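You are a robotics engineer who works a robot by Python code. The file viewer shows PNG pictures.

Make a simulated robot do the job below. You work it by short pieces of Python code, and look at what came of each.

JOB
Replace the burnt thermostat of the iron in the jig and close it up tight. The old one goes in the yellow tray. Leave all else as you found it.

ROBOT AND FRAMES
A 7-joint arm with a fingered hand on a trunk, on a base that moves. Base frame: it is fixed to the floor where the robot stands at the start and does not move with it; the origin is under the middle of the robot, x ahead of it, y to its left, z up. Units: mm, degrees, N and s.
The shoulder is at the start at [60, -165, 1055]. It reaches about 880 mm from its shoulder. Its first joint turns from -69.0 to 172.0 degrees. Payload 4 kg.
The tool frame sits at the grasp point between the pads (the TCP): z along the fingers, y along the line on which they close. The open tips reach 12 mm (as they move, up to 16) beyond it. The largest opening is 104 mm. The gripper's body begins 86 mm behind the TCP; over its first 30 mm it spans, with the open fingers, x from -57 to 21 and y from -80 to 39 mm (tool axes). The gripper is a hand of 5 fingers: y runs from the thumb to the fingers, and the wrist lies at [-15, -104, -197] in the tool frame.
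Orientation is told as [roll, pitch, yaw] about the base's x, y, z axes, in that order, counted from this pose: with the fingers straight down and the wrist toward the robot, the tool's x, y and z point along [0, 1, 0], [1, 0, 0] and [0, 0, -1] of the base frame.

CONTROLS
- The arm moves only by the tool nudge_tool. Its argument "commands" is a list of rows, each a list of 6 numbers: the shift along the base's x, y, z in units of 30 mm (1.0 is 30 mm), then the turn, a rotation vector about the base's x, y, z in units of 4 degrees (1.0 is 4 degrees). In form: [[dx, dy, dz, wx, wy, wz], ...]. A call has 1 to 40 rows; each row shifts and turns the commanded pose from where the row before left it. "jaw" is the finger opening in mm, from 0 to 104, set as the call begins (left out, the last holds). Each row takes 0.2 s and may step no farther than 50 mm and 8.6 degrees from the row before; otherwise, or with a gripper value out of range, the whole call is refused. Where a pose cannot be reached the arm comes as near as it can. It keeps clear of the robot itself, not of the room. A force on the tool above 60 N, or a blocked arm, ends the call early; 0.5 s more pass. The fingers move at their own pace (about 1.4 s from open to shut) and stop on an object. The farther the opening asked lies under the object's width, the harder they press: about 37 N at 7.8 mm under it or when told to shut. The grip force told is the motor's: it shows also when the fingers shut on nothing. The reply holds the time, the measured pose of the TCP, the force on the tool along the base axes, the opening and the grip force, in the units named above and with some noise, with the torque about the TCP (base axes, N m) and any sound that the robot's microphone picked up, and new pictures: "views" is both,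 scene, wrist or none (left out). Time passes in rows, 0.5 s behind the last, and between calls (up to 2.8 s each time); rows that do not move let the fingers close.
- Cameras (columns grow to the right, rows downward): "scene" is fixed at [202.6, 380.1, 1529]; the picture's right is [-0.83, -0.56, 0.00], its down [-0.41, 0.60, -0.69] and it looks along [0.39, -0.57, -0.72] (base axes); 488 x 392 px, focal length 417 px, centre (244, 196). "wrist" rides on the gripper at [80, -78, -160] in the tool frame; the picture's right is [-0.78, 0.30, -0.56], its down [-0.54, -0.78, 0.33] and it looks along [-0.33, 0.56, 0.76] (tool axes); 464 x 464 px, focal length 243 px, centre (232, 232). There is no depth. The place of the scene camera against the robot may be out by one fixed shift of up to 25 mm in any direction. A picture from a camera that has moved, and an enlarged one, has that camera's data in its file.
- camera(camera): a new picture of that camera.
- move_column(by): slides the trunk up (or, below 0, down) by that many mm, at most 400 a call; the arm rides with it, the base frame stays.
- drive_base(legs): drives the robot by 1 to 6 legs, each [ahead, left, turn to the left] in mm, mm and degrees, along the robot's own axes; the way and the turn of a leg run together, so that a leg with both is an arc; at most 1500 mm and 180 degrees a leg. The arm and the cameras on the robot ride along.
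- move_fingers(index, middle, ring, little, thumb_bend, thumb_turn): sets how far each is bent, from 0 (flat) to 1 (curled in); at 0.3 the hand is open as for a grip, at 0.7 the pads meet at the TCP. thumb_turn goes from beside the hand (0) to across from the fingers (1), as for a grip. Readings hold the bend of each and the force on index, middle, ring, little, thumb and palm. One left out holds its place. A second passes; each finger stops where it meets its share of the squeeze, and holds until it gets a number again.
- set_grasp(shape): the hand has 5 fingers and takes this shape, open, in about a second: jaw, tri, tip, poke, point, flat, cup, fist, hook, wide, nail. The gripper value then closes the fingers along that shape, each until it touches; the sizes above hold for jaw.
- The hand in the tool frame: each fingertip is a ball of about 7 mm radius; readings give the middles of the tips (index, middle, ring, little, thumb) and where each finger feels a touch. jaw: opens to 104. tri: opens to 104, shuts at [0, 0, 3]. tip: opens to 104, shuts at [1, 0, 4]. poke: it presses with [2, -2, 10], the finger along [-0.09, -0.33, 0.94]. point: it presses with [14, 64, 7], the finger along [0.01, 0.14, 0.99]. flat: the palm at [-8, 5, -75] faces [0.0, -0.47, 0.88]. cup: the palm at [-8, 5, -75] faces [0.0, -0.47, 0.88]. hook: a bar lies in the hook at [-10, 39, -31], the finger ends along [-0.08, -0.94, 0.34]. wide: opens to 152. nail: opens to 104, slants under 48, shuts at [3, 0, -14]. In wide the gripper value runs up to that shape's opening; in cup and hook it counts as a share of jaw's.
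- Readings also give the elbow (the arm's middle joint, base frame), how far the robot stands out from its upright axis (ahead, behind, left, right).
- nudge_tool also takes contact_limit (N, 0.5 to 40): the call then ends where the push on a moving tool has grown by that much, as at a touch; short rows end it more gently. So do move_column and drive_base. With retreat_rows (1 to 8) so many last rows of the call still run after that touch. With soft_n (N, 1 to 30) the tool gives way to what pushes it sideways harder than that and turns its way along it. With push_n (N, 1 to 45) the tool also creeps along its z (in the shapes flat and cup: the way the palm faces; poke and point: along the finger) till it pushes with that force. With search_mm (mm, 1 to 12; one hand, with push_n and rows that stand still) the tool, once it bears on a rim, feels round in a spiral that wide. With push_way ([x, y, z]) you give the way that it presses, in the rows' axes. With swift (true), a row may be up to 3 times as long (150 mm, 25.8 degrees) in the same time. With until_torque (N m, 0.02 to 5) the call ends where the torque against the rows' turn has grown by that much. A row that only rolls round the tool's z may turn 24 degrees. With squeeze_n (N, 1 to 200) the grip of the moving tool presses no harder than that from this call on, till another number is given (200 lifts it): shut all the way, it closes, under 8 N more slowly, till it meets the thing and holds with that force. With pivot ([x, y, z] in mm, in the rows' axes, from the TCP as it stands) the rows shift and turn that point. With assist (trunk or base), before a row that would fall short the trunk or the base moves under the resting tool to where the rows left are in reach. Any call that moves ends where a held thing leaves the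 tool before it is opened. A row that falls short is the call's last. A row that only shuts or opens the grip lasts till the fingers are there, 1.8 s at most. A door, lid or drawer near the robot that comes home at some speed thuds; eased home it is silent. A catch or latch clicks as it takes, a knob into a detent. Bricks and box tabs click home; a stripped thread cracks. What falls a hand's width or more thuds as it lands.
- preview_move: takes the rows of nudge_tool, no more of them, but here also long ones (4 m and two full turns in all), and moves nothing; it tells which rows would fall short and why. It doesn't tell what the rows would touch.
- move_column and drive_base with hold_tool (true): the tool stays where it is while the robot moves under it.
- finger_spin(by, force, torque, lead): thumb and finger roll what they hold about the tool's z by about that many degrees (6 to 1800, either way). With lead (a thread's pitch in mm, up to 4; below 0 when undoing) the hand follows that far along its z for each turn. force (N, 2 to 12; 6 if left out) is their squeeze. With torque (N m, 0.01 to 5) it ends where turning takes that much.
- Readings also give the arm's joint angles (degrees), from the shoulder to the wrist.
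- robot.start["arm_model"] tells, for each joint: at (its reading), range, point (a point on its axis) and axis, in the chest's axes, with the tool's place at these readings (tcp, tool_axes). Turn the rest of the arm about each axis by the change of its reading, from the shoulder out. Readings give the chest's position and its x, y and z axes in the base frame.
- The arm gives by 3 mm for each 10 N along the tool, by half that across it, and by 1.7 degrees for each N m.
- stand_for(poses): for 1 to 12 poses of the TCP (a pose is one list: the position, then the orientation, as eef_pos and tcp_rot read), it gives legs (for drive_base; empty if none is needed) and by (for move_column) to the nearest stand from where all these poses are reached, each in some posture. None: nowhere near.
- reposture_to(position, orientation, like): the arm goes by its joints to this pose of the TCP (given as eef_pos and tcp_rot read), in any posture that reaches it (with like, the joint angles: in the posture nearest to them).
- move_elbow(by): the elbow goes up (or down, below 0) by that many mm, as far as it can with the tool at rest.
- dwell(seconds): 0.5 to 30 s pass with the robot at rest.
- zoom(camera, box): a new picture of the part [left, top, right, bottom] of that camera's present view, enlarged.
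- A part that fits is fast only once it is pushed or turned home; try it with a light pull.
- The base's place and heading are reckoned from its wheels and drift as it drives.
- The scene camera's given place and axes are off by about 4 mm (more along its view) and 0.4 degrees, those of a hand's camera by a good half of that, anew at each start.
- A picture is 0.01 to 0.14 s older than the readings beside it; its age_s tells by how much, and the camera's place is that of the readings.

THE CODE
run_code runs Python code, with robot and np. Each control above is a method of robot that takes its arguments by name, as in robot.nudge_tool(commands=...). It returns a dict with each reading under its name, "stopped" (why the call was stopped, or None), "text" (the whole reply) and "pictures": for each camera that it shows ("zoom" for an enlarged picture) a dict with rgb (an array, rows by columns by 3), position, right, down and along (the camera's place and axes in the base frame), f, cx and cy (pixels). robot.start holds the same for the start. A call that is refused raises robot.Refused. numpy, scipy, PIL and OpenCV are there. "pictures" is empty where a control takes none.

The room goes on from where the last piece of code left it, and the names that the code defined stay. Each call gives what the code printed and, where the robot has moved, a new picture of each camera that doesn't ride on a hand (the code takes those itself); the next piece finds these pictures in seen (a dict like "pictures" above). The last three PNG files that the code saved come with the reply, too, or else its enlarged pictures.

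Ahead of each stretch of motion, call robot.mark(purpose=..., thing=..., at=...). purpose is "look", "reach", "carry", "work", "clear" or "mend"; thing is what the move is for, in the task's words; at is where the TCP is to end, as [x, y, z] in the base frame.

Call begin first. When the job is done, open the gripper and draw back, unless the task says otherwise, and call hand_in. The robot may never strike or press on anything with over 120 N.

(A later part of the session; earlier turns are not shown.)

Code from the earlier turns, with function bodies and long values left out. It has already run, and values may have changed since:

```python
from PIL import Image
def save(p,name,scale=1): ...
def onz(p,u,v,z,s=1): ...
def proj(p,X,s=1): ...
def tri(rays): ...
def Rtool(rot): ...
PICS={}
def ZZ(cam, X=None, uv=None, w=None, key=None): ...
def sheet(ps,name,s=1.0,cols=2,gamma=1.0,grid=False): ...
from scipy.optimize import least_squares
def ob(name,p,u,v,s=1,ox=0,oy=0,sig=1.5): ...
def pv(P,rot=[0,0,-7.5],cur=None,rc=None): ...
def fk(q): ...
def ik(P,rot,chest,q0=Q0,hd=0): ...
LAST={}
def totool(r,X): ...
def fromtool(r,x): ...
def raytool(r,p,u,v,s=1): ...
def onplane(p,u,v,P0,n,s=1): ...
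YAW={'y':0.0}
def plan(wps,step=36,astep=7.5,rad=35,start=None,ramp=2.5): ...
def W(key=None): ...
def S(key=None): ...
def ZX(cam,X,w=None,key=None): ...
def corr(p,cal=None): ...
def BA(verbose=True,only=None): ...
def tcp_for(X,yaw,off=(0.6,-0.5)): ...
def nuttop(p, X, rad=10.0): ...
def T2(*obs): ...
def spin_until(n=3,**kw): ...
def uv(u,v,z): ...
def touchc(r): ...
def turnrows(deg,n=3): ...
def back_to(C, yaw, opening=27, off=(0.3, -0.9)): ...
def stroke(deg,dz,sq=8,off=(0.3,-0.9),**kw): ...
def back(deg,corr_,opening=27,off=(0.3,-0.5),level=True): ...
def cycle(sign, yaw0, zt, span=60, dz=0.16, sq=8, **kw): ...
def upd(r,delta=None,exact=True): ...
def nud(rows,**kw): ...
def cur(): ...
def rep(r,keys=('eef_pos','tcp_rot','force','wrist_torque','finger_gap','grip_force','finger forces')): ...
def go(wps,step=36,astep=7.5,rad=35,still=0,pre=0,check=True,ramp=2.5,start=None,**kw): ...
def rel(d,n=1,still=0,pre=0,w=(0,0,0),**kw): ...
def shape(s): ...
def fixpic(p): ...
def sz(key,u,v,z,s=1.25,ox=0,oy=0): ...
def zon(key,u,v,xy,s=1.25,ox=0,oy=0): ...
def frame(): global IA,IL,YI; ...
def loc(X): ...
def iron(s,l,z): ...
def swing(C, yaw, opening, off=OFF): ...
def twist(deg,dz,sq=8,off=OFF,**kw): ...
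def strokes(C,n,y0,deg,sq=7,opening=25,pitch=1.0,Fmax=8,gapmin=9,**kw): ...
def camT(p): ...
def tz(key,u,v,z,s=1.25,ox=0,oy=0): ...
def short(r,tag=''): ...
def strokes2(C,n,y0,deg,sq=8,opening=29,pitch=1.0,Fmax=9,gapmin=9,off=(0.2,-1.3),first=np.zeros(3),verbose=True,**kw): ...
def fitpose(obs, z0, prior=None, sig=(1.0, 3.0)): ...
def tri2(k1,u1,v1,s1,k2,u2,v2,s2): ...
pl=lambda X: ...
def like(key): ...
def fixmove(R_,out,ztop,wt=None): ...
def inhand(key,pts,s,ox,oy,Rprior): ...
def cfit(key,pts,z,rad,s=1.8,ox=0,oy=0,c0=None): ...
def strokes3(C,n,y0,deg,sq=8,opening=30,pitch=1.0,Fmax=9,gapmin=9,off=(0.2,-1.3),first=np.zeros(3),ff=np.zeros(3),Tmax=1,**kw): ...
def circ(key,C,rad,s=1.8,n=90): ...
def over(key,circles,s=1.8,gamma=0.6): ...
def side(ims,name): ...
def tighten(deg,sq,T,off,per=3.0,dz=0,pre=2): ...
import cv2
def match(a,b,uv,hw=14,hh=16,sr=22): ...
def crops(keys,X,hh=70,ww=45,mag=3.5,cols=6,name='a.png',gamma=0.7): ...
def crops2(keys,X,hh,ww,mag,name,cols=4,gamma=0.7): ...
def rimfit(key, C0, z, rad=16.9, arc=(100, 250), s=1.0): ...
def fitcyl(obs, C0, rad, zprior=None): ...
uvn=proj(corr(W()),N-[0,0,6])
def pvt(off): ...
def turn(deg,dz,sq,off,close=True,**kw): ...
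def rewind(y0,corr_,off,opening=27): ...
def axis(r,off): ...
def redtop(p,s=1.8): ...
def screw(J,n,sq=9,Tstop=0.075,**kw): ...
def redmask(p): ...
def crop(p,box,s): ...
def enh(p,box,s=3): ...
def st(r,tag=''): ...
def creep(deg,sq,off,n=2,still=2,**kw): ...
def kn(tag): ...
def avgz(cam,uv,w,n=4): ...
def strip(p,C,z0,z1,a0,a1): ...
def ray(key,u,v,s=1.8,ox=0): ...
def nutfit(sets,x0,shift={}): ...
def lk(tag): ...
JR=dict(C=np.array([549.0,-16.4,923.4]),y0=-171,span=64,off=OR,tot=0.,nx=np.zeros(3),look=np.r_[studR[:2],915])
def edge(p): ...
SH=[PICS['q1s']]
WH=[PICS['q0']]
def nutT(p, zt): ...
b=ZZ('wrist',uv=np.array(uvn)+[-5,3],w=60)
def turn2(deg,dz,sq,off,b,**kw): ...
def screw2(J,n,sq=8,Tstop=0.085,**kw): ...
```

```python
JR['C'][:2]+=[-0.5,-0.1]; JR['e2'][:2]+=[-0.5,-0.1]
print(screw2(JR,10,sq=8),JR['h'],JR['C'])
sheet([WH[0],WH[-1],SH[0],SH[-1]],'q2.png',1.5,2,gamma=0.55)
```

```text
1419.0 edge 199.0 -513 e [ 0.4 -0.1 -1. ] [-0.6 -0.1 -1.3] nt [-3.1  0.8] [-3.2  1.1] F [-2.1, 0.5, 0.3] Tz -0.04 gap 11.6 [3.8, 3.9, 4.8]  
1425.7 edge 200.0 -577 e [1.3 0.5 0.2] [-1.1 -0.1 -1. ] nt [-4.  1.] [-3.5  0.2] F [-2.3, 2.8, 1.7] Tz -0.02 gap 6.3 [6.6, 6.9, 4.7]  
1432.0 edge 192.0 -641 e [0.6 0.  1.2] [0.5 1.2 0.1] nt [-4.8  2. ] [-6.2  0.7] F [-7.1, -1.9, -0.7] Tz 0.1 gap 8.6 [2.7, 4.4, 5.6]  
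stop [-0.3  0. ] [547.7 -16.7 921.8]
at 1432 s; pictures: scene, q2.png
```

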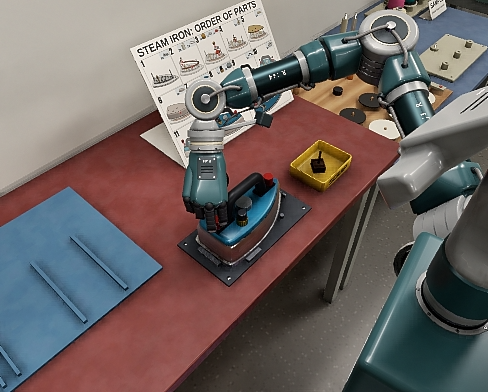

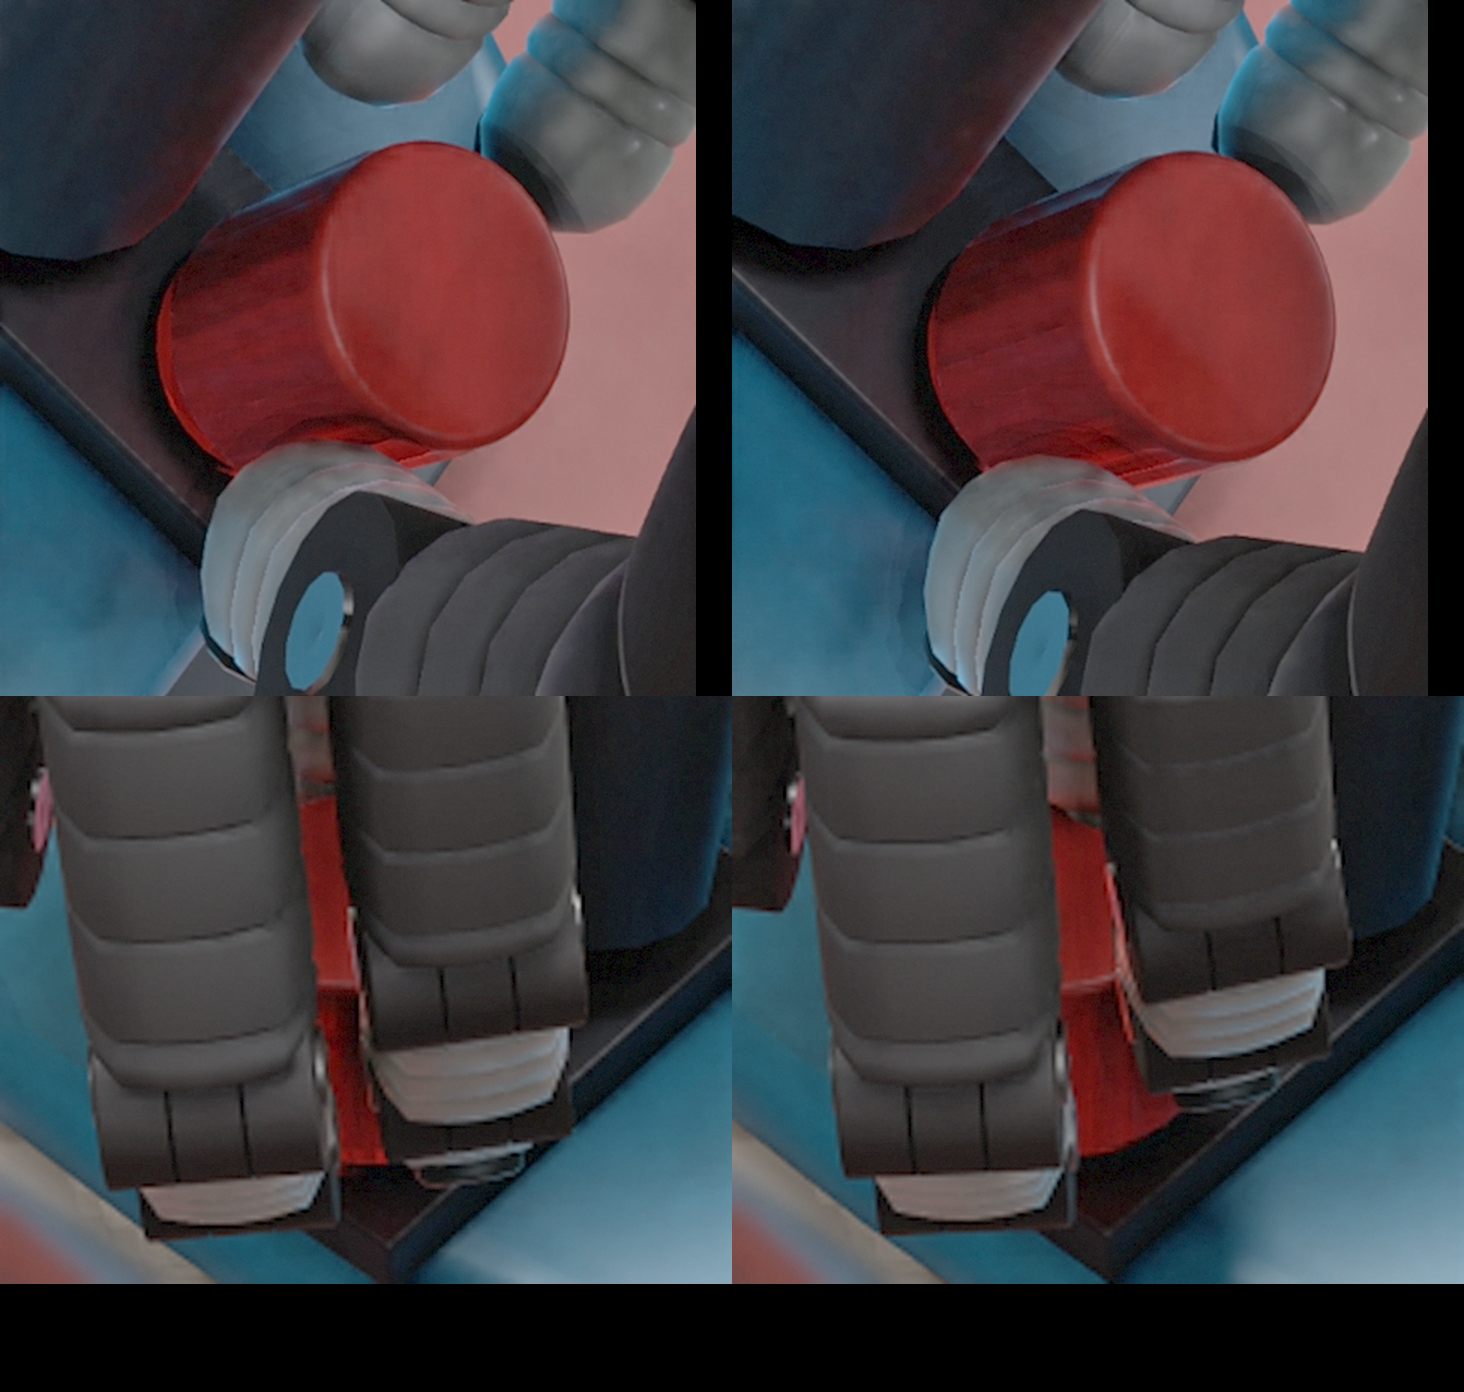

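```python
NT0=np.array([-2.2,0.8])
def vis(r,J):
    ez=J['C'][2]-r['eef_pos'][2]; p=ZZ('wrist',uv=np.array(uvn)+[-5,3],w=60)
    nt=nutT(p,-3.5-0.6*ez); E=Rtool(r['tcp_rot'])@np.r_[nt-NT0,0]; E[2]=ez
    return p,nt-NT0,E
def screw3(J,n,sq=8,Tstop=0.085,**kw):
    for i in range(n):
        a_=np.clip(np.r_[0.6*J['E2'][:2]+0.8*J['h'],0.35*J['E2'][2]],-2.6,2.6)
        rb=rewind(J['y0'],a_,J['off'],opening=25); p,n1,E=vis(rb,J); WH.append(p)
        if np.linalg.norm(rb['force'])>3.5 or np.linalg.norm(E[:2])>3.5: short(rb,'check'); print(E); return 'check'
        b_=np.clip(0.5*E[:2]-0.8*J['h'],-2.5,2.5)
        r,d=turn2(-J['span'],-J['span']/360,sq,J['off'],b_,**kw); J['tot']+=d; J['C'][2]+=d/360
        F=np.array(r['force']); p,n2,E2=vis(r,J)
        hh=((E-J['E2'])[:2]+a_[:2]-((E2-E)[:2]+b_))/2; J['h']=np.clip(0.8*J['h']+0.2*hh,-1.5,1.5); J['E2']=E2
        SH.append(ZX('scene',J['look'],w=30)); ed=edge(SH[-1])
        print(r['time'],'edge',float(ed[0]) if ed else None,round(J['tot']),'nt',n1,n2,'ez',round(E[2],1),round(E2[2],1),'F',r['force'],'Tz',r['wrist_torque'][2],'gap',r['finger_gap'],[r['finger forces'][k] for k in(0,1,4)],r['stopped'] or '',r.get('heard') or '')
        if r['stopped'] or np.linalg.norm(F)>6 or r['finger_gap']<5.5 or r.get('heard') or r['wrist_torque'][2]>Tstop: return 'stop'
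p,n2,E2=vis(LAST['r'],JR); print(n2,E2); JR['E2']=E2; JR['h']=np.array([-0.8,0.3])
print(screw3(JR,5,sq=8),JR['h'],JR['C'])
sheet([WH[0],WH[-1],SH[0],SH[-1]],'q2.png',1.5,2,gamma=0.55)
```

```text
[-6.9 -1.1] [6.3 3.1 0.1]
1440.9 edge None -705 nt [ 2.6 -1.9] [ 1.4 -1.3] ez -0.3 0.6 F [6.1, 5.6, 0.6] Tz 0.05 gap 8.9 [6.4, 5.7, 9.0]  
stop [-0.7  0. ] [547.7 -16.7 921.6]
at 1441 s; pictures: scene, q2.png
```

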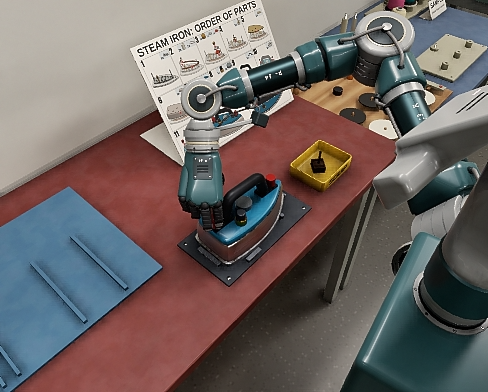

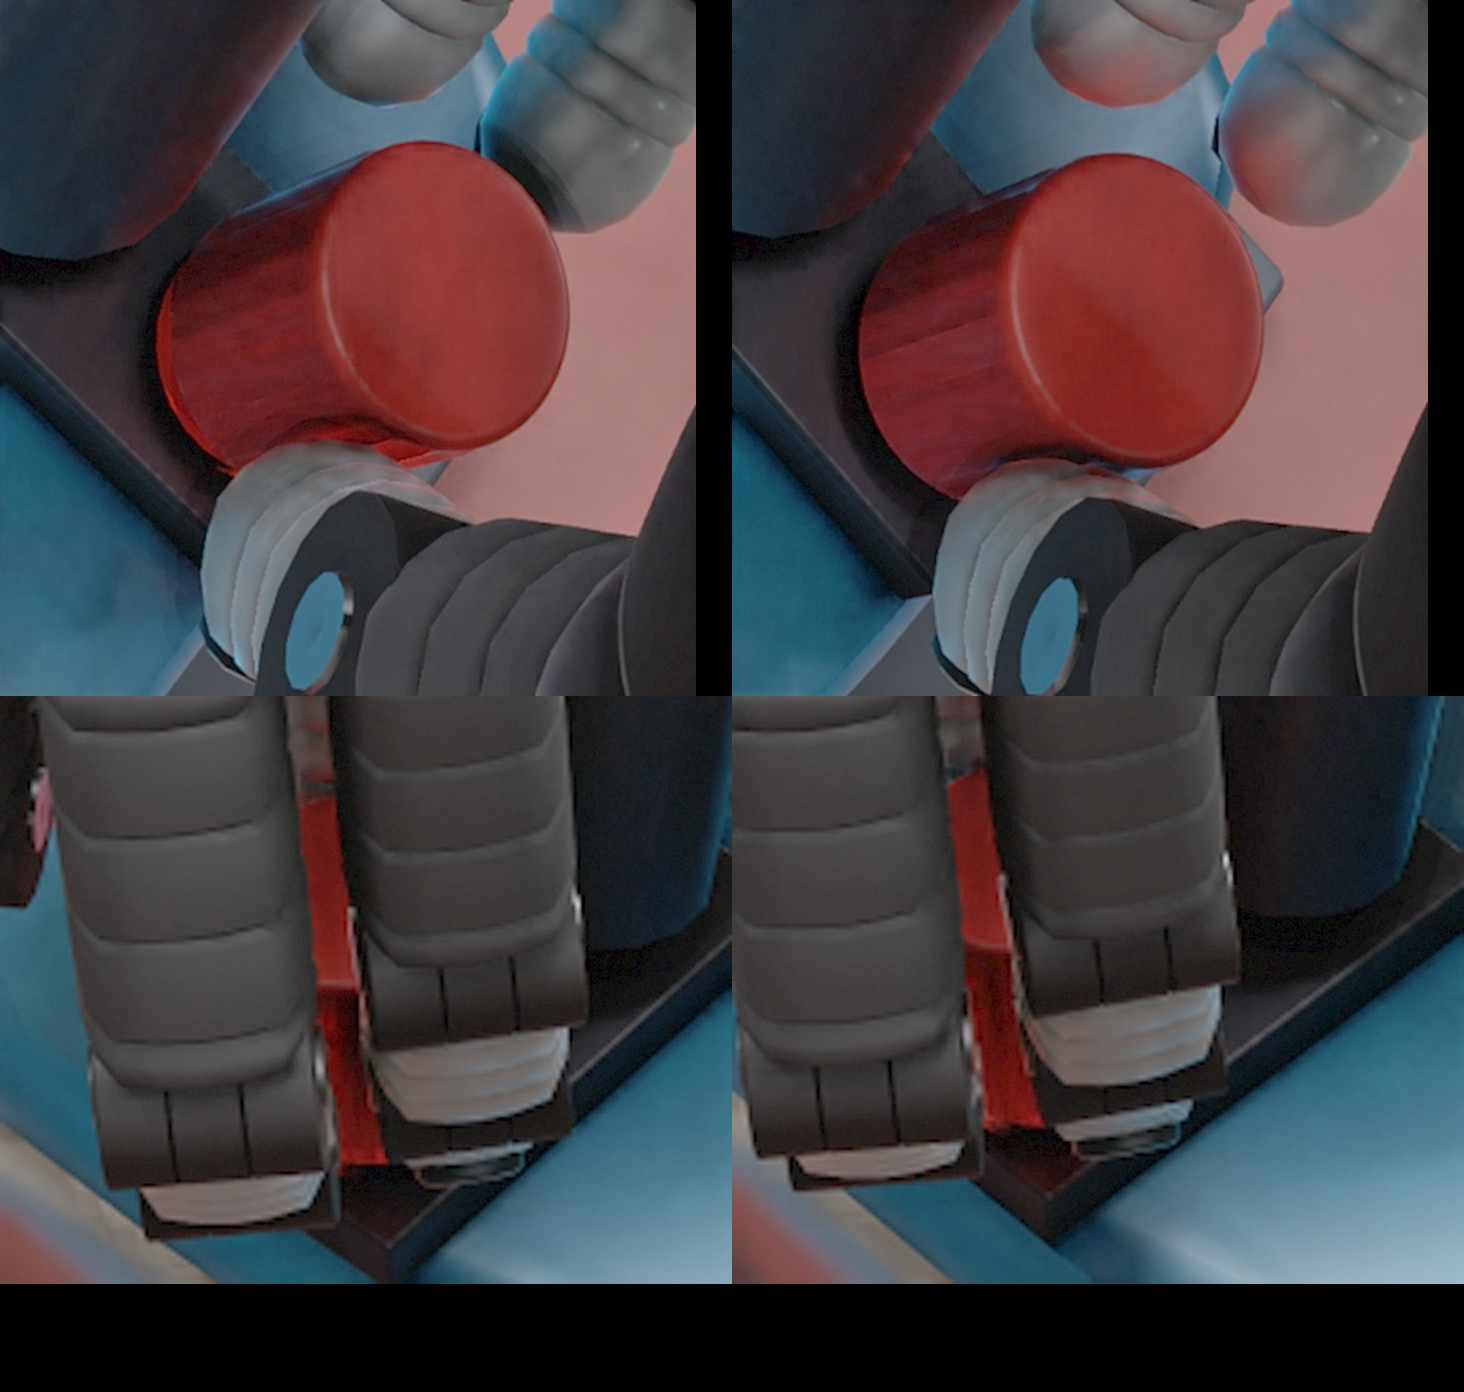

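```python
p,n2,E2=vis(LAST['r'],JR); print(n2,E2)
a0=like('m1s2')
rb=rewind(JR['y0'],np.r_[0.5*E2[:2],0],JR['off'],opening=25); short(rb)
p,n1,E=vis(rb,JR); print(n1,E)
a=like('m1s2')
sheet([PICS['m1s2'],a0,a,p],'q4.png',1.8,2,gamma=0.6)
```

```text
[ 1.4 -1.3] [-0.4 -1.9  0.6]
 1444.5 [552.8, -17.9, 921.1] [0.1, 0.2, -170.9] F [0.0, -0.4, -0.1] T [0.02, -0.03, -0.02] gap 24.5 ff [0.0, 0.1, 0.0] tc None  
[-0.9  0.6] [-0.8  0.8  0.5]
at 1444 s; pictures: scene, q4.png
```

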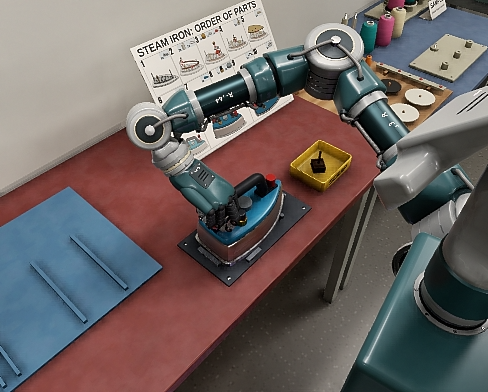

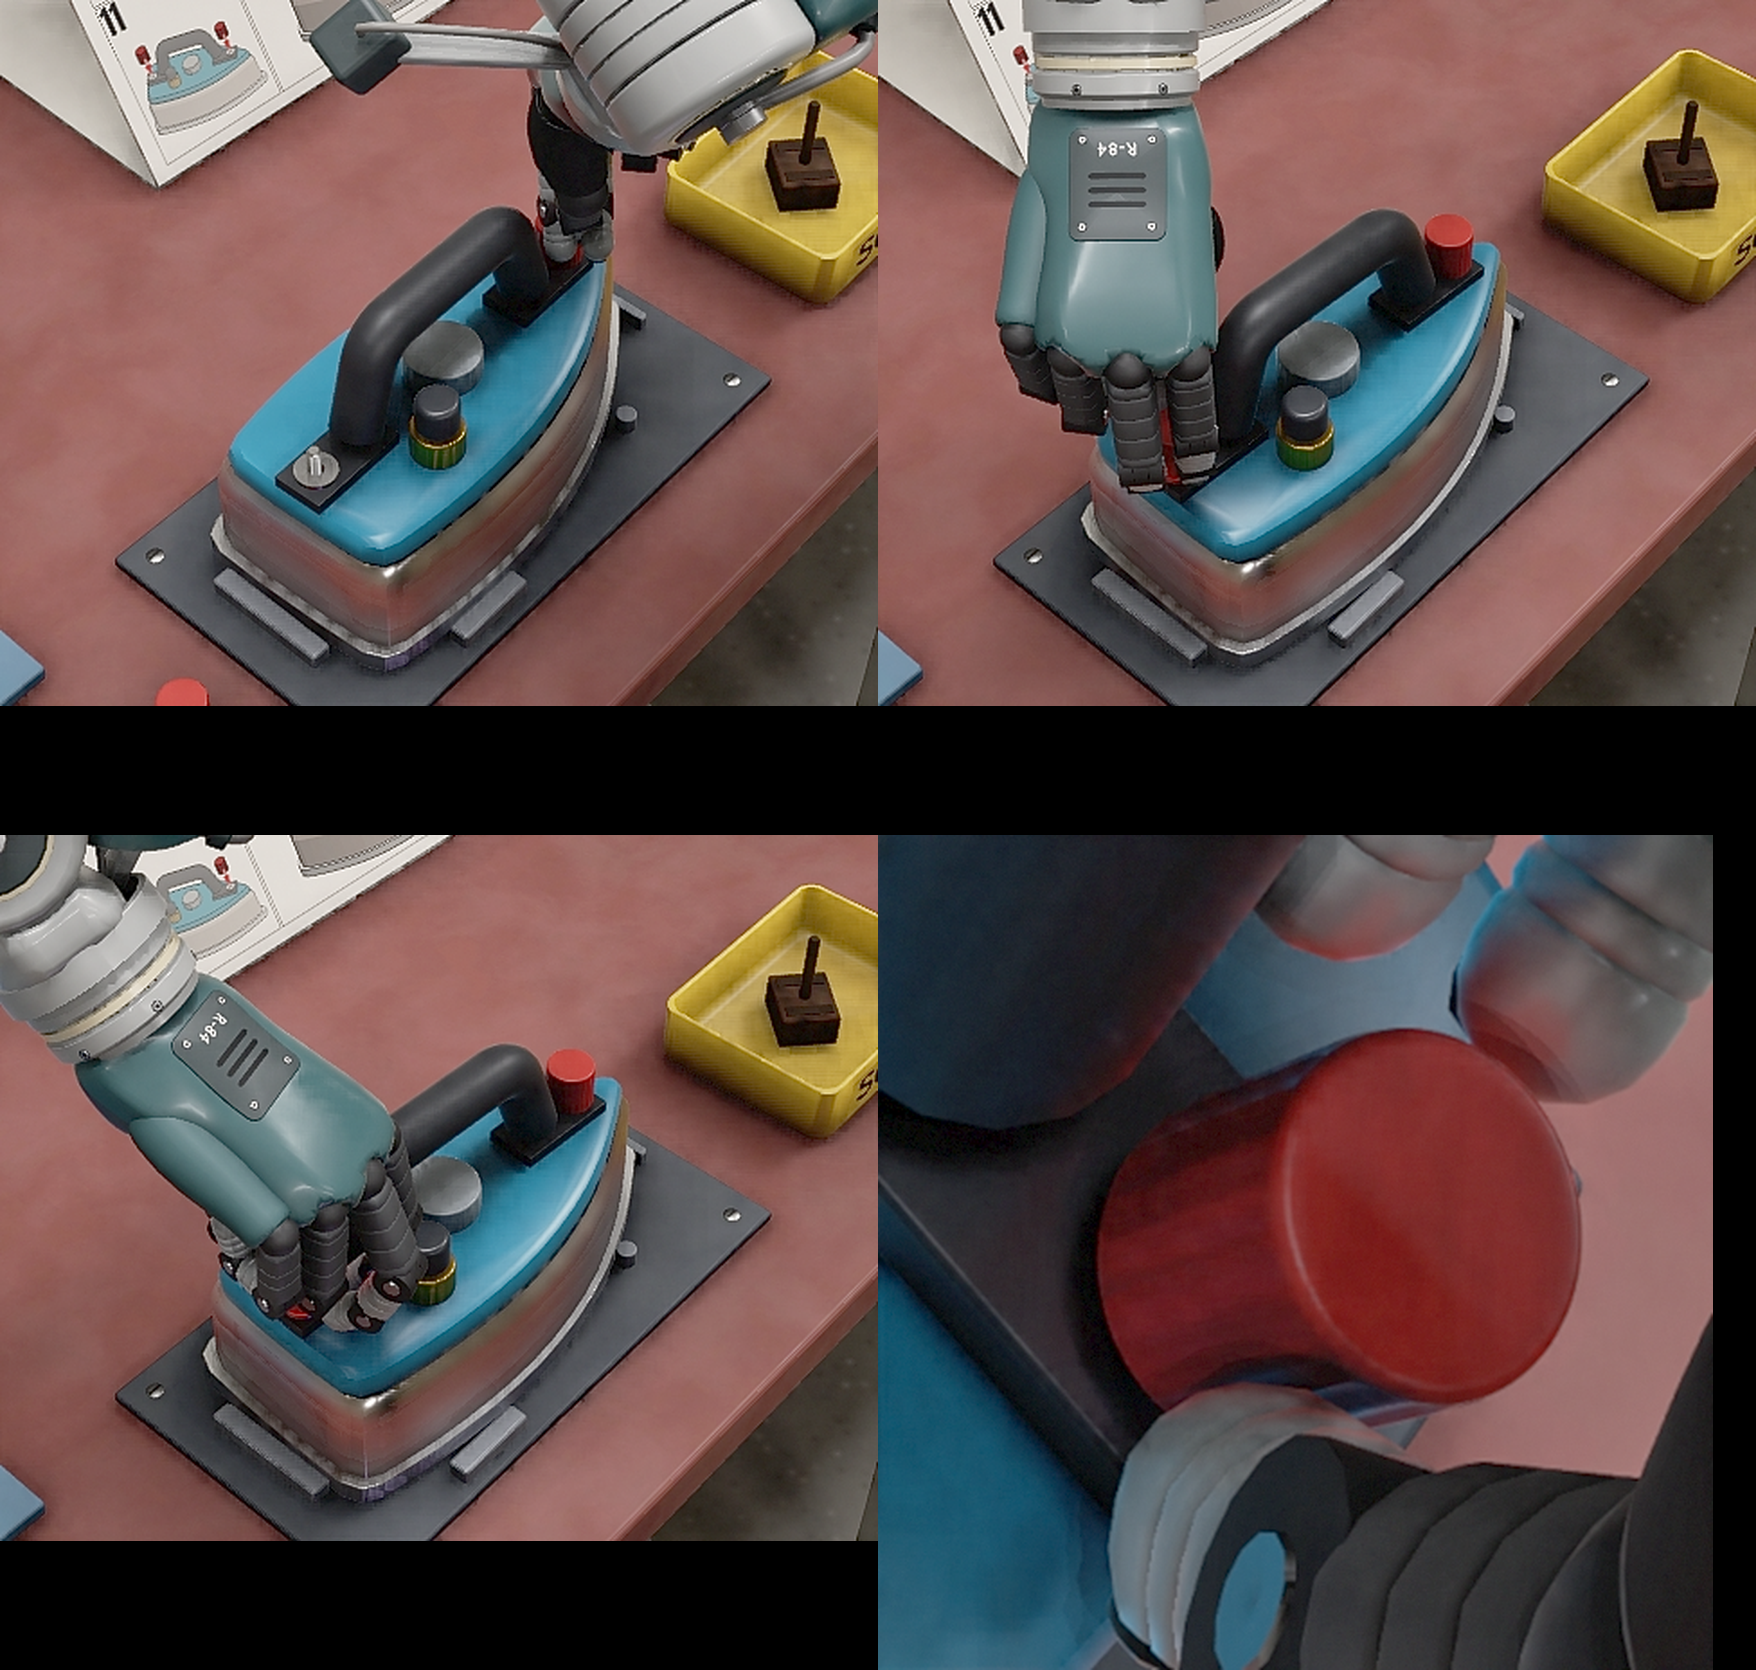

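```python
def screw4(J,n,sq=6,Tstop=0.075,**kw):
    for i in range(n):
        E=J['E']
        b_=np.clip(0.6*E[:2]-0.8*J['h'],-2.,2.)
        r,d=turn2(-J['span'],-J['span']/360,sq,J['off'],b_,**kw); J['tot']+=d; J['C'][2]+=d/360
        F=np.array(r['force']); p,n2,E2=vis(r,J); SH.append(ZX('scene',J['look'],w=30)); ed=edge(SH[-1])
        a_=np.clip(np.r_[0.45*E2[:2]+0.8*J['h'],0.35*E2[2]],-1.8,1.8)
        rb=rewind(J['y0'],a_,J['off'],opening=25); p,n1,E1=vis(rb,J); WH.append(p); J['E']=E1
        hh=((E1-E2)[:2]+a_[:2]-((E2-E)[:2]+b_))/2; J['h']=np.clip(0.85*J['h']+0.15*hh,-1.5,1.5)
        print(r['time'],'edge',float(ed[0]) if ed else None,round(J['tot']),'nt end',n2,'next',n1,'ez',round(E2[2],1),round(E1[2],1),'F',r['force'],'Tz',r['wrist_torque'][2],'gap',r['finger_gap'],[r['finger forces'][k] for k in(0,1,4)],r['stopped'] or '',r.get('heard') or '')
        if np.linalg.norm(rb['force'])>3.5 or np.linalg.norm(E1[:2])>3: short(rb,'check'); return 'check'
        if r['stopped'] or np.linalg.norm(F)>6.5 or r['finger_gap']<5.5 or r.get('heard') or r['wrist_torque'][2]>Tstop: return 'stop'
JR['E']=E; JR['y0']=-173; JR['span']=64; JR['look']=np.array([553.,-18.5,915])
print(screw4(JR,6,sq=6),JR['h'],JR['C'])
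sheet([WH[0],WH[-1],SH[-6],SH[-1]],'q2.png',1.5,2,gamma=0.55)
```

```text
1447.2 edge 197.0 -770 nt end [-0.9 -1.4] next [0.2 1.5] ez 0.8 1.0 F [1.7, 1.8, 0.0] Tz 0.01 gap 7.5 [3.7, 6.3, 4.8]  
1453.0 edge 197.0 -834 nt end [-1.3 -0.1] next [0.8 1.4] ez -0.0 0.7 F [3.9, 0.5, 0.2] Tz 0.05 gap 12.4 [2.1, 3.5, 5.8]  
1458.7 edge 198.0 -898 nt end [-1.5 -0.1] next [-0.1  1.2] ez -0.1 1.2 F [2.3, 0.6, 0.2] Tz 0.04 gap 11.9 [2.3, 4.6, 5.9]  
1465.0 edge 199.5 -962 nt end [-0.7 -0.8] next [-0.9 -2.1] ez 1.7 -0.9 F [1.6, 3.2, 1.5] Tz 0.01 gap 10.9 [2.2, 3.9, 4.2]  
1470.8 edge 200.0 -1026 nt end [-1.  -0.6] next [0.2 1.6] ez -0.4 -1.4 F [-3.0, 0.3, -0.4] Tz 0.03 gap 12.0 [3.8, 3.8, 4.7]  
1476.5 edge 200.0 -1091 nt end [-0.9 -1.3] next [-0.2  1.3] ez -1.0 0.3 F [1.1, 1.7, 0.3] Tz 0.0 gap 10.4 [3.4, 5.7, 5.4]  
None [-1.5 -0. ] [547.7 -16.7 920.5]
at 1480 s; pictures: scene, q2.png
```

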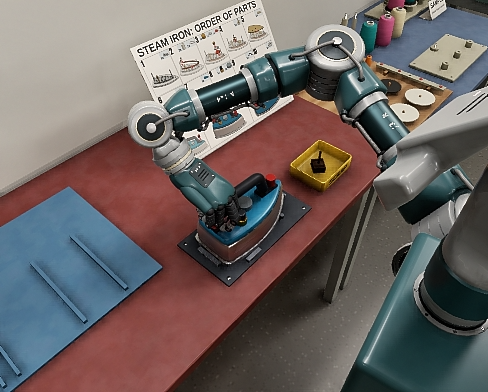

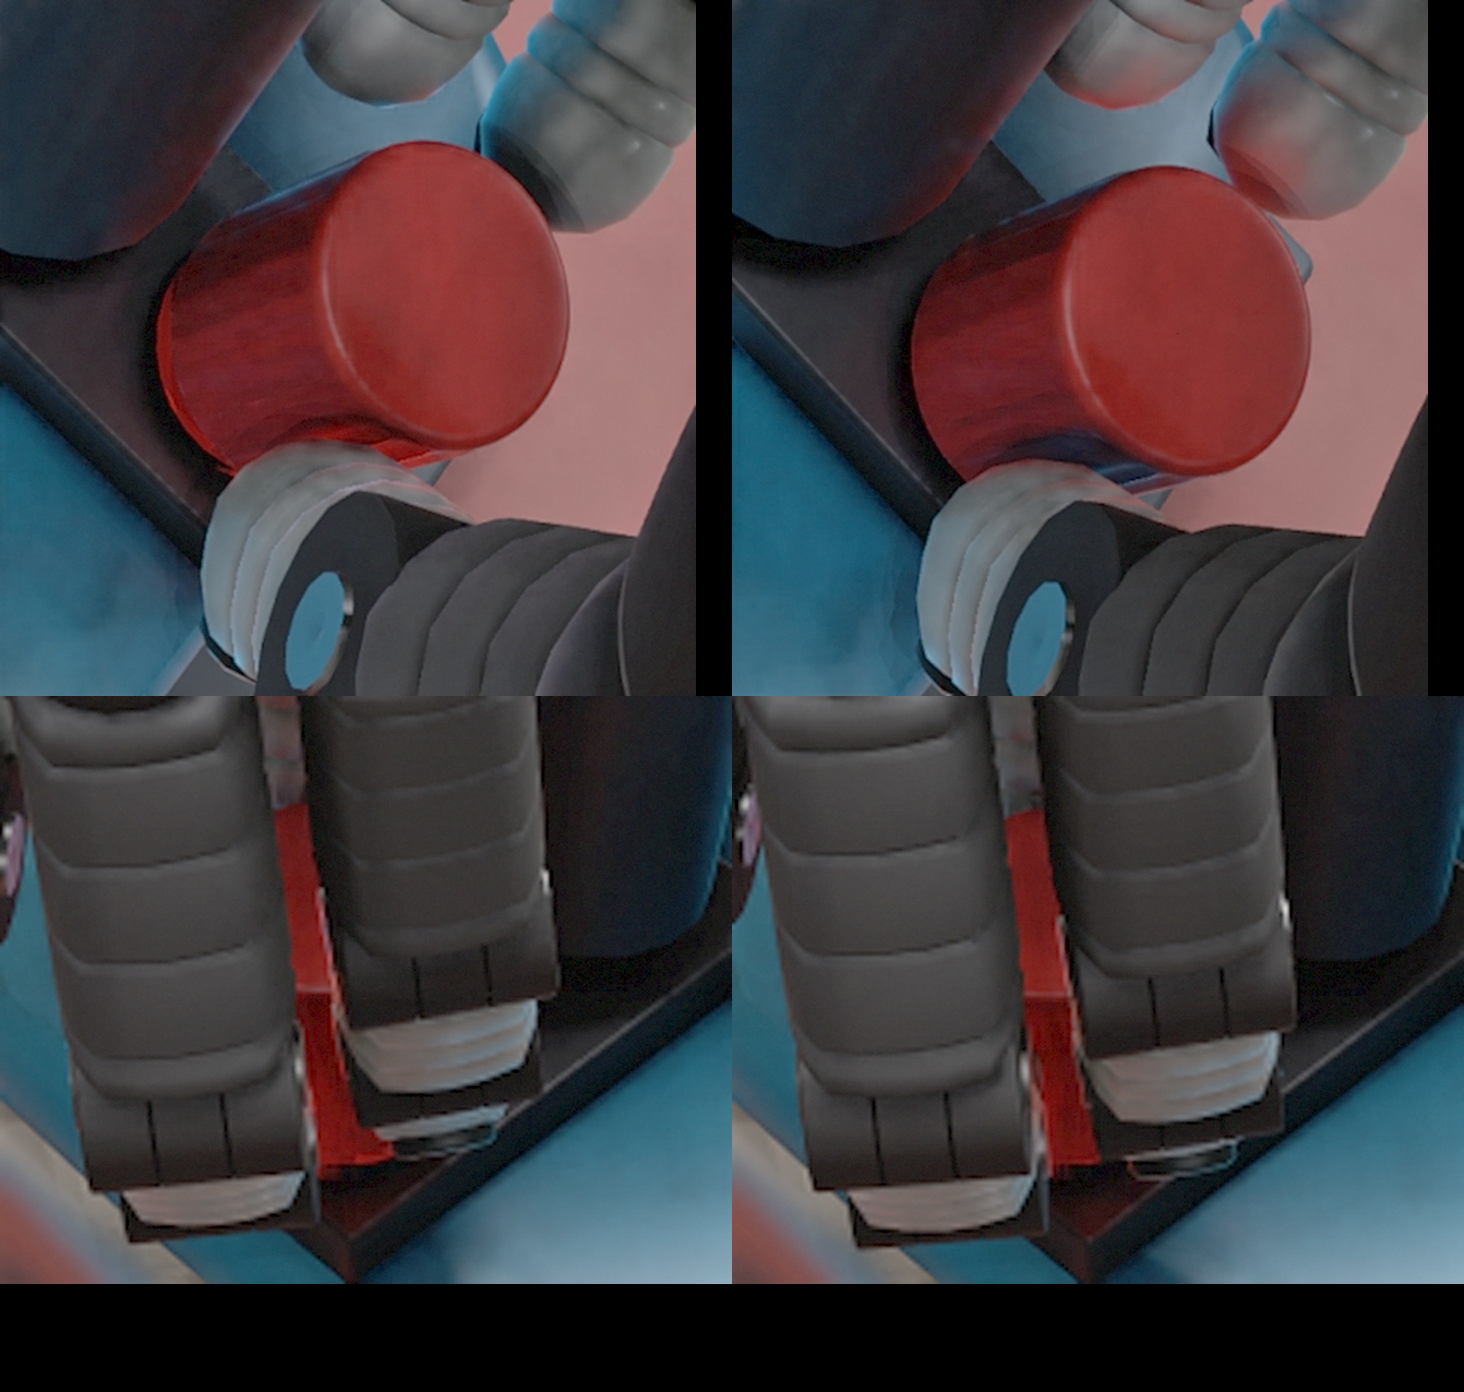

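```python
def edge2(p):
    a=cv2.GaussianBlur(p['rgb'].astype('float32'),(0,0),0.8); m=(a[...,0]>2.2*a[...,1])&(a[...,0]>2.2*a[...,2])&(a[...,0]>35)
    out=[]
    for u in range(130,290):
        col=a[150:270,u,0]; ok=m[150:270,u]; g=(col[:-4]-col[4:])*(ok[:-4]&ok[4:]); i=g.argmax()
        if g[i]>18 and 3<i<len(g)-4 and ok[i-3:i+8].all():
            w=np.clip(g[i-3:i+4],0,None); out.append((u,152+i+(w*np.arange(-3,4)).sum()/w.sum()))
    return np.array(out)
def footpos(p,ref):
    g=lambda q:np.sqrt(q['rgb'].astype('float32').mean(2))
    t=g(ref)[345:388,195:330]; res=cv2.matchTemplate(cv2.copyMakeBorder(g(p),0,14,0,0,cv2.BORDER_REPLICATE)[310:,130:400],t,cv2.TM_CCOEFF_NORMED); _,mx,_,(x,y)=cv2.minMaxLoc(res)
    sub=lambda a,b,c:(a-c)/(2*(a-2*b+c))
    try: return np.array([x+130-195+sub(*res[y,x-1:x+2]),y+310-345+sub(*res[y-1:y+2,x])]),mx
    except: return np.array([x+130-195,y+310-345.]),mx
for k,p in enumerate(SH):
    e_=edge2(p); f_,mx=footpos(p,SH[0])
    print(k,'edge',np.round(np.median(e_,0),1) if len(e_) else None,len(e_),'foot',f_,round(mx,2),'rel',round(np.median(e_[:,1])-f_[1],1) if len(e_) else None)
```

```text
0 edge [211.  178.8] 1 foot [0. 0.] 1.0 rel 178.8
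1 edge [221.  194.1] 13 foot [13.   6.7] 0.92 rel 187.3
2 edge [228.  195.8] 25 foot [15.6  8. ] 0.89 rel 187.8
3 edge [223.  196.2] 15 foot [14.8  7.5] 0.9 rel 188.7
4 edge [222.5 197.2] 16 foot [11.2  4.1] 0.94 rel 193.1
5 edge [231.  196.8] 2 foot [11.4  5.1] 0.93 rel 191.7
6 edge [233.  193.7] 2 foot [9.9 4.4] 0.96 rel 189.3
7 edge [223.  198.6] 7 foot [10.   3.8] 0.94 rel 194.8
8 edge [241.  200.5] 9 foot [16.8  6. ] 0.89 rel 194.5
9 edge [238.  192.6] 9 foot [ 25. -35.] 0.82 rel 227.6
10 edge None 0 foot [-42.7 -30.7] 0.95 rel None
11 edge [210.5 197. ] 10 foot [-15.   -0.8] 0.86 rel 197.8
12 edge None 0 foot [-18.   -0.3] 0.82 rel None
13 edge [218.5 201.9] 4 foot [  7.1 -22.9] 0.79 rel 224.8
14 edge [211.  200.1] 19 foot [-12.7   0.6] 0.89 rel 199.4
15 edge [210.5 200.3] 20 foot [-15.4  -0.4] 0.92 rel 200.7
16 edge [205.5 200.3] 20 foot [-14.7   1. ] 0.91 rel 199.3
at 1480 s; pictures: none, as the robot has not moved
```

```python
uvS=proj(corr(S()),np.array([553.,-18.5,905]))
a=avgz('scene',uvS,20,3); a['rgb']=a['rgb'].astype('uint8'); PICS['g1s']=a
b=avgz('wrist',np.array(uvn)+[-12,3],70,3); b['rgb']=b['rgb'].astype('uint8'); PICS['g1w']=b
p0=PICS['s0b']; im=Image.fromarray(p0['rgb']).crop((15,270,145,392)).resize((488,458),Image.BICUBIC); 
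sheet([a,b,dict(rgb=np.array(im)),PICS['rh5s']],'g1.png',1.8,2,gamma=0.5)
```

```text
at 1480 s; pictures: g1.png
```

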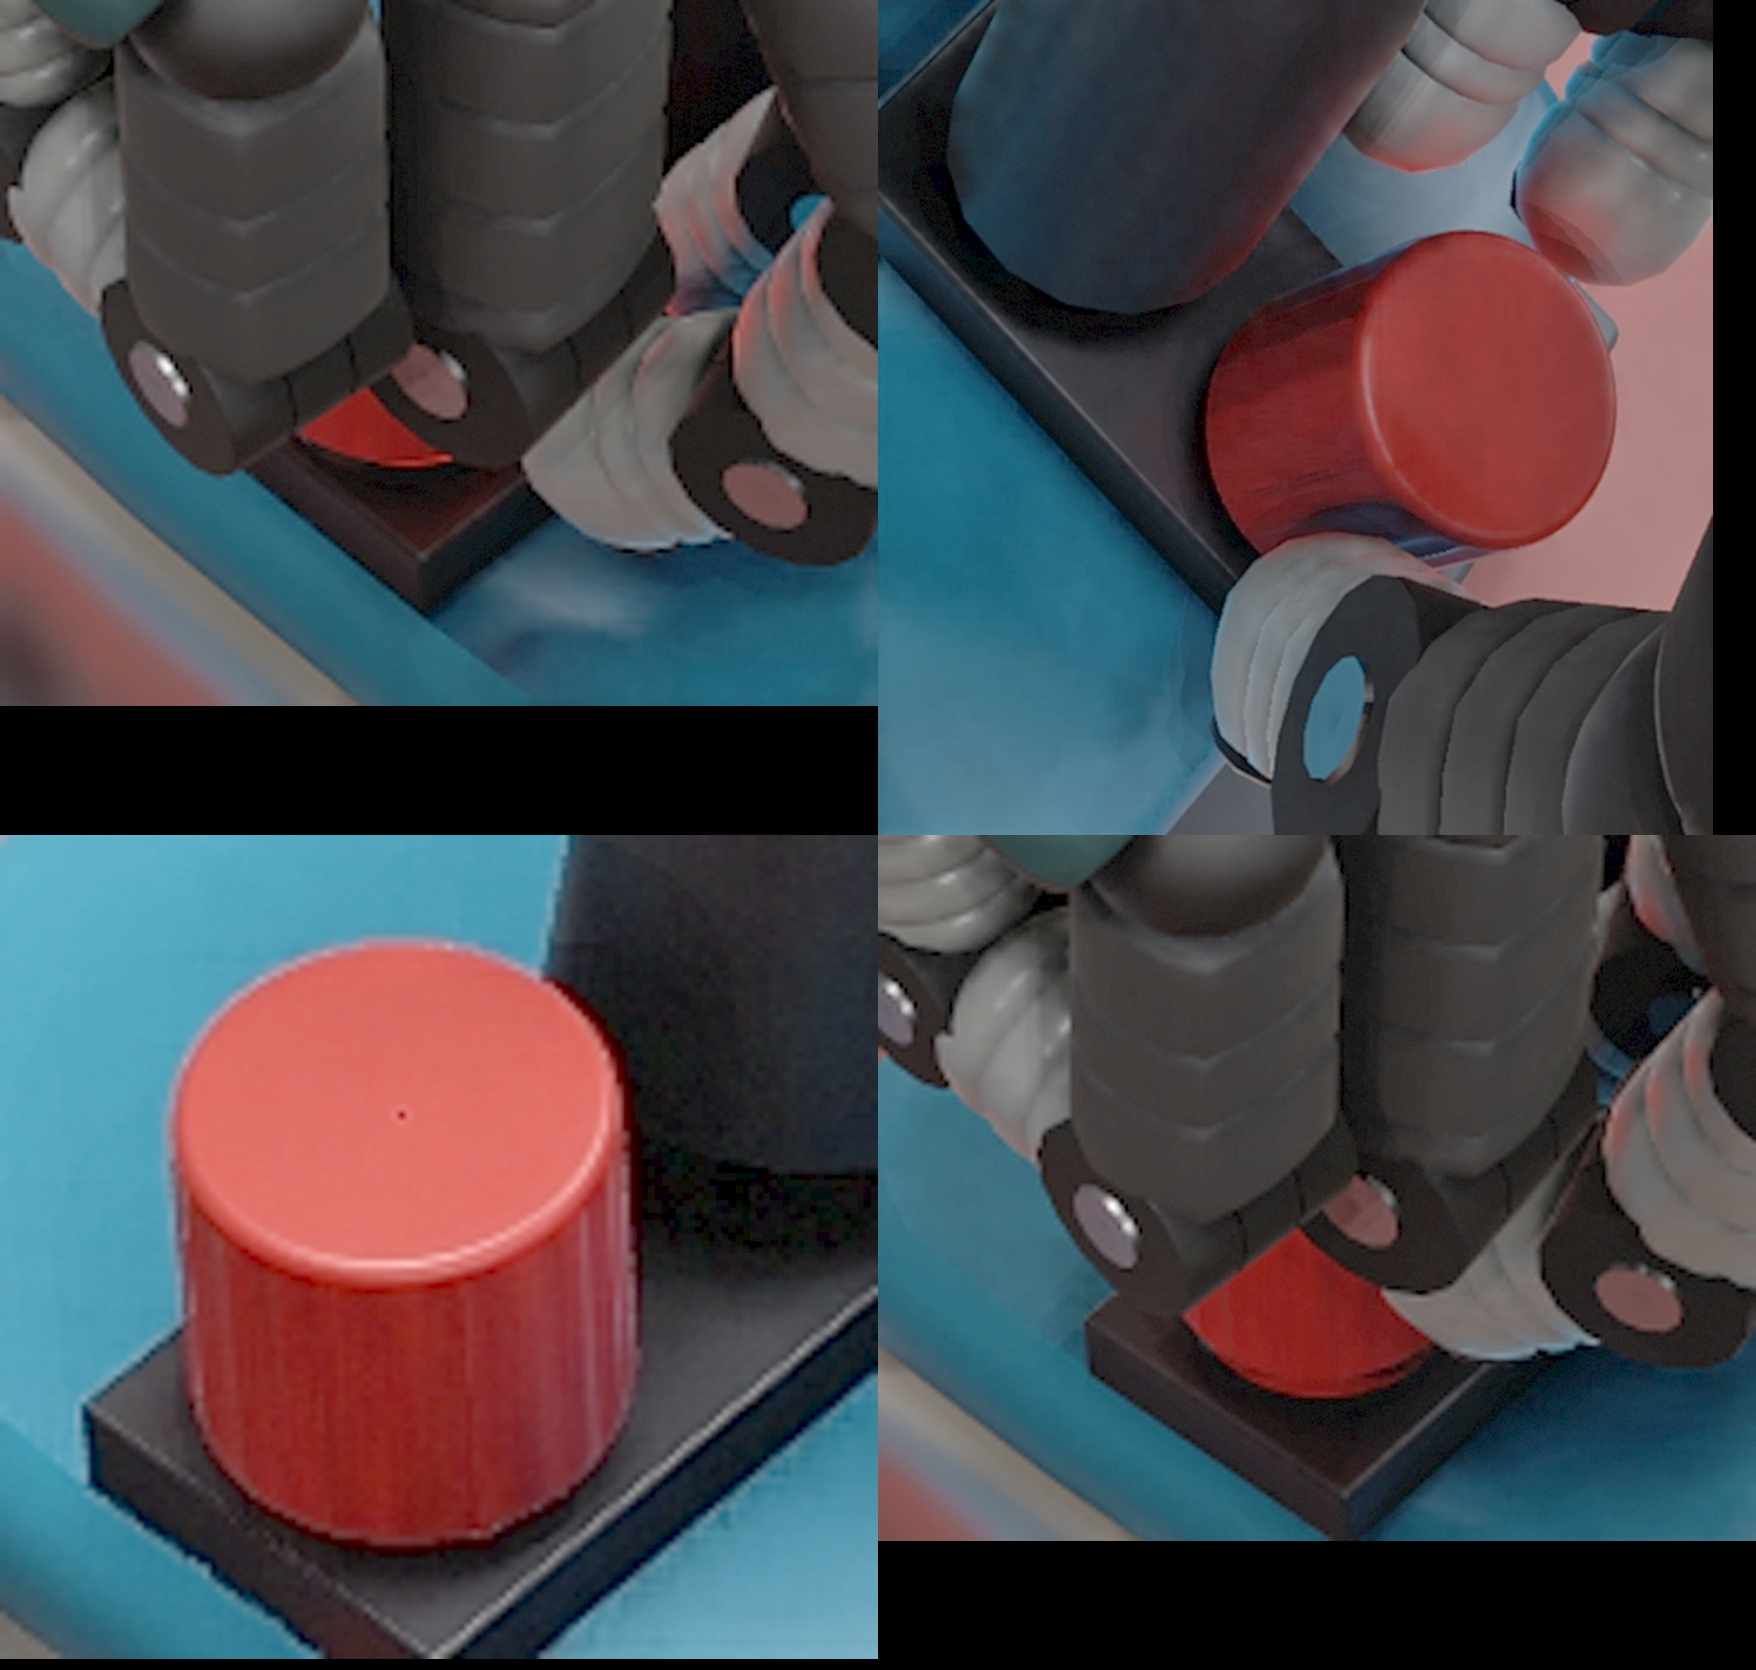

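```python
NT0=np.array([-2.7,0.6]); JR['h']=np.array([-1.6,-0.4]); JR['C'][2]=920.8
print(screw4(JR,7,sq=8),JR['h'],JR['C'])
def rels(ks):
    for k in ks:
        p=SH[k]; e_=edge2(p); f_,mx=footpos(p,SH[15])
        print(k,'edge',np.round(np.median(e_,0),1) if len(e_) else None,len(e_),'foot',f_,round(mx,2),'rel',round(np.median(e_[:,1])-f_[1],1) if len(e_) else None)
rels(range(14,len(SH)))
sheet([WH[0],WH[-1],SH[16],SH[-1]],'q2.png',1.5,2,gamma=0.55)
```

```text
1482.9 edge 200.0 -1155 nt end [-0.5 -0.9] next [0.5 1.9] ez -1.3 -1.1 F [1.7, 2.2, -0.4] Tz 0.05 gap 5.7 [3.7, 6.0, 7.7]  
1488.6 edge 202.0 -1218 nt end [-0.7 -1. ] next [-1.2 -1.4] ez -0.9 -1.5 F [0.5, 2.0, 1.3] Tz 0.02 gap 9.8 [3.4, 6.0, 7.2]  
1494.5 edge 203.0 -1282 nt end [-0.6 -1.3] next [-0.7  2.2] ez -1.5 0.3 F [-0.9, 5.6, 1.1] Tz 0.04 gap 6.1 [5.6, 8.7, 6.9]  
1501.4 edge 205.0 -1347 nt end [-1.1 -0.8] next [-1.  -0.9] ez -0.0 -0.6 F [1.0, 2.5, 1.0] Tz -0.01 gap 8.0 [3.6, 7.9, 7.2]  
1507.5 edge 205.0 -1411 nt end [-1.  -1.1] next [0.5 2.8] ez 0.6 -0.3 F [-1.3, 0.9, 0.8] Tz 0.03 gap 9.2 [2.3, 5.8, 5.9]  
1513.5 edge 206.0 -1475 nt end [-0.3 -0.5] next [-0.5 -1.5] ez 0.5 0.3 F [3.5, 3.3, 0.8] Tz 0.06 gap 9.0 [3.2, 5.4, 6.9]  
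1519.8 edge 231.0 -1539 nt end [-3.1 -6.9] next [-2.6  1.2] ez -0.1 -0.7 F [-4.2, 2.7, 0.3] Tz 0.02 gap 2.1 [9.2, 6.6, 7.4]  
stop [-1.5  0.8] [547.7 -16.7 919.6]
14 edge [211.  200.1] 19 foot [1.6 1.4] 0.98 rel 198.6
15 edge [210.5 200.3] 20 foot [0. 0.] 1.0 rel 200.3
16 edge [205.5 200.3] 20 foot [0. 0.] 0.99 rel 200.3
17 edge [206.  200.2] 23 foot [3.  0.6] 0.97 rel 199.6
18 edge [206.5 202.1] 30 foot [ 1.6 -0.3] 0.98 rel 202.4
19 edge [212. 203.] 29 foot [4.2 0.9] 0.96 rel 202.1
20 edge [209.5 205.1] 38 foot [4.2 0.7] 0.95 rel 204.4
21 edge [215.  205.6] 41 foot [4.5 0.7] 0.94 rel 204.9
22 edge [210.5 206.1] 40 foot [4.3 0.8] 0.95 rel 205.3
23 edge [234.  184.8] 3 foot [5.2 1.6] 0.9 rel 183.2
at 1524 s; pictures: scene, q2.png
```

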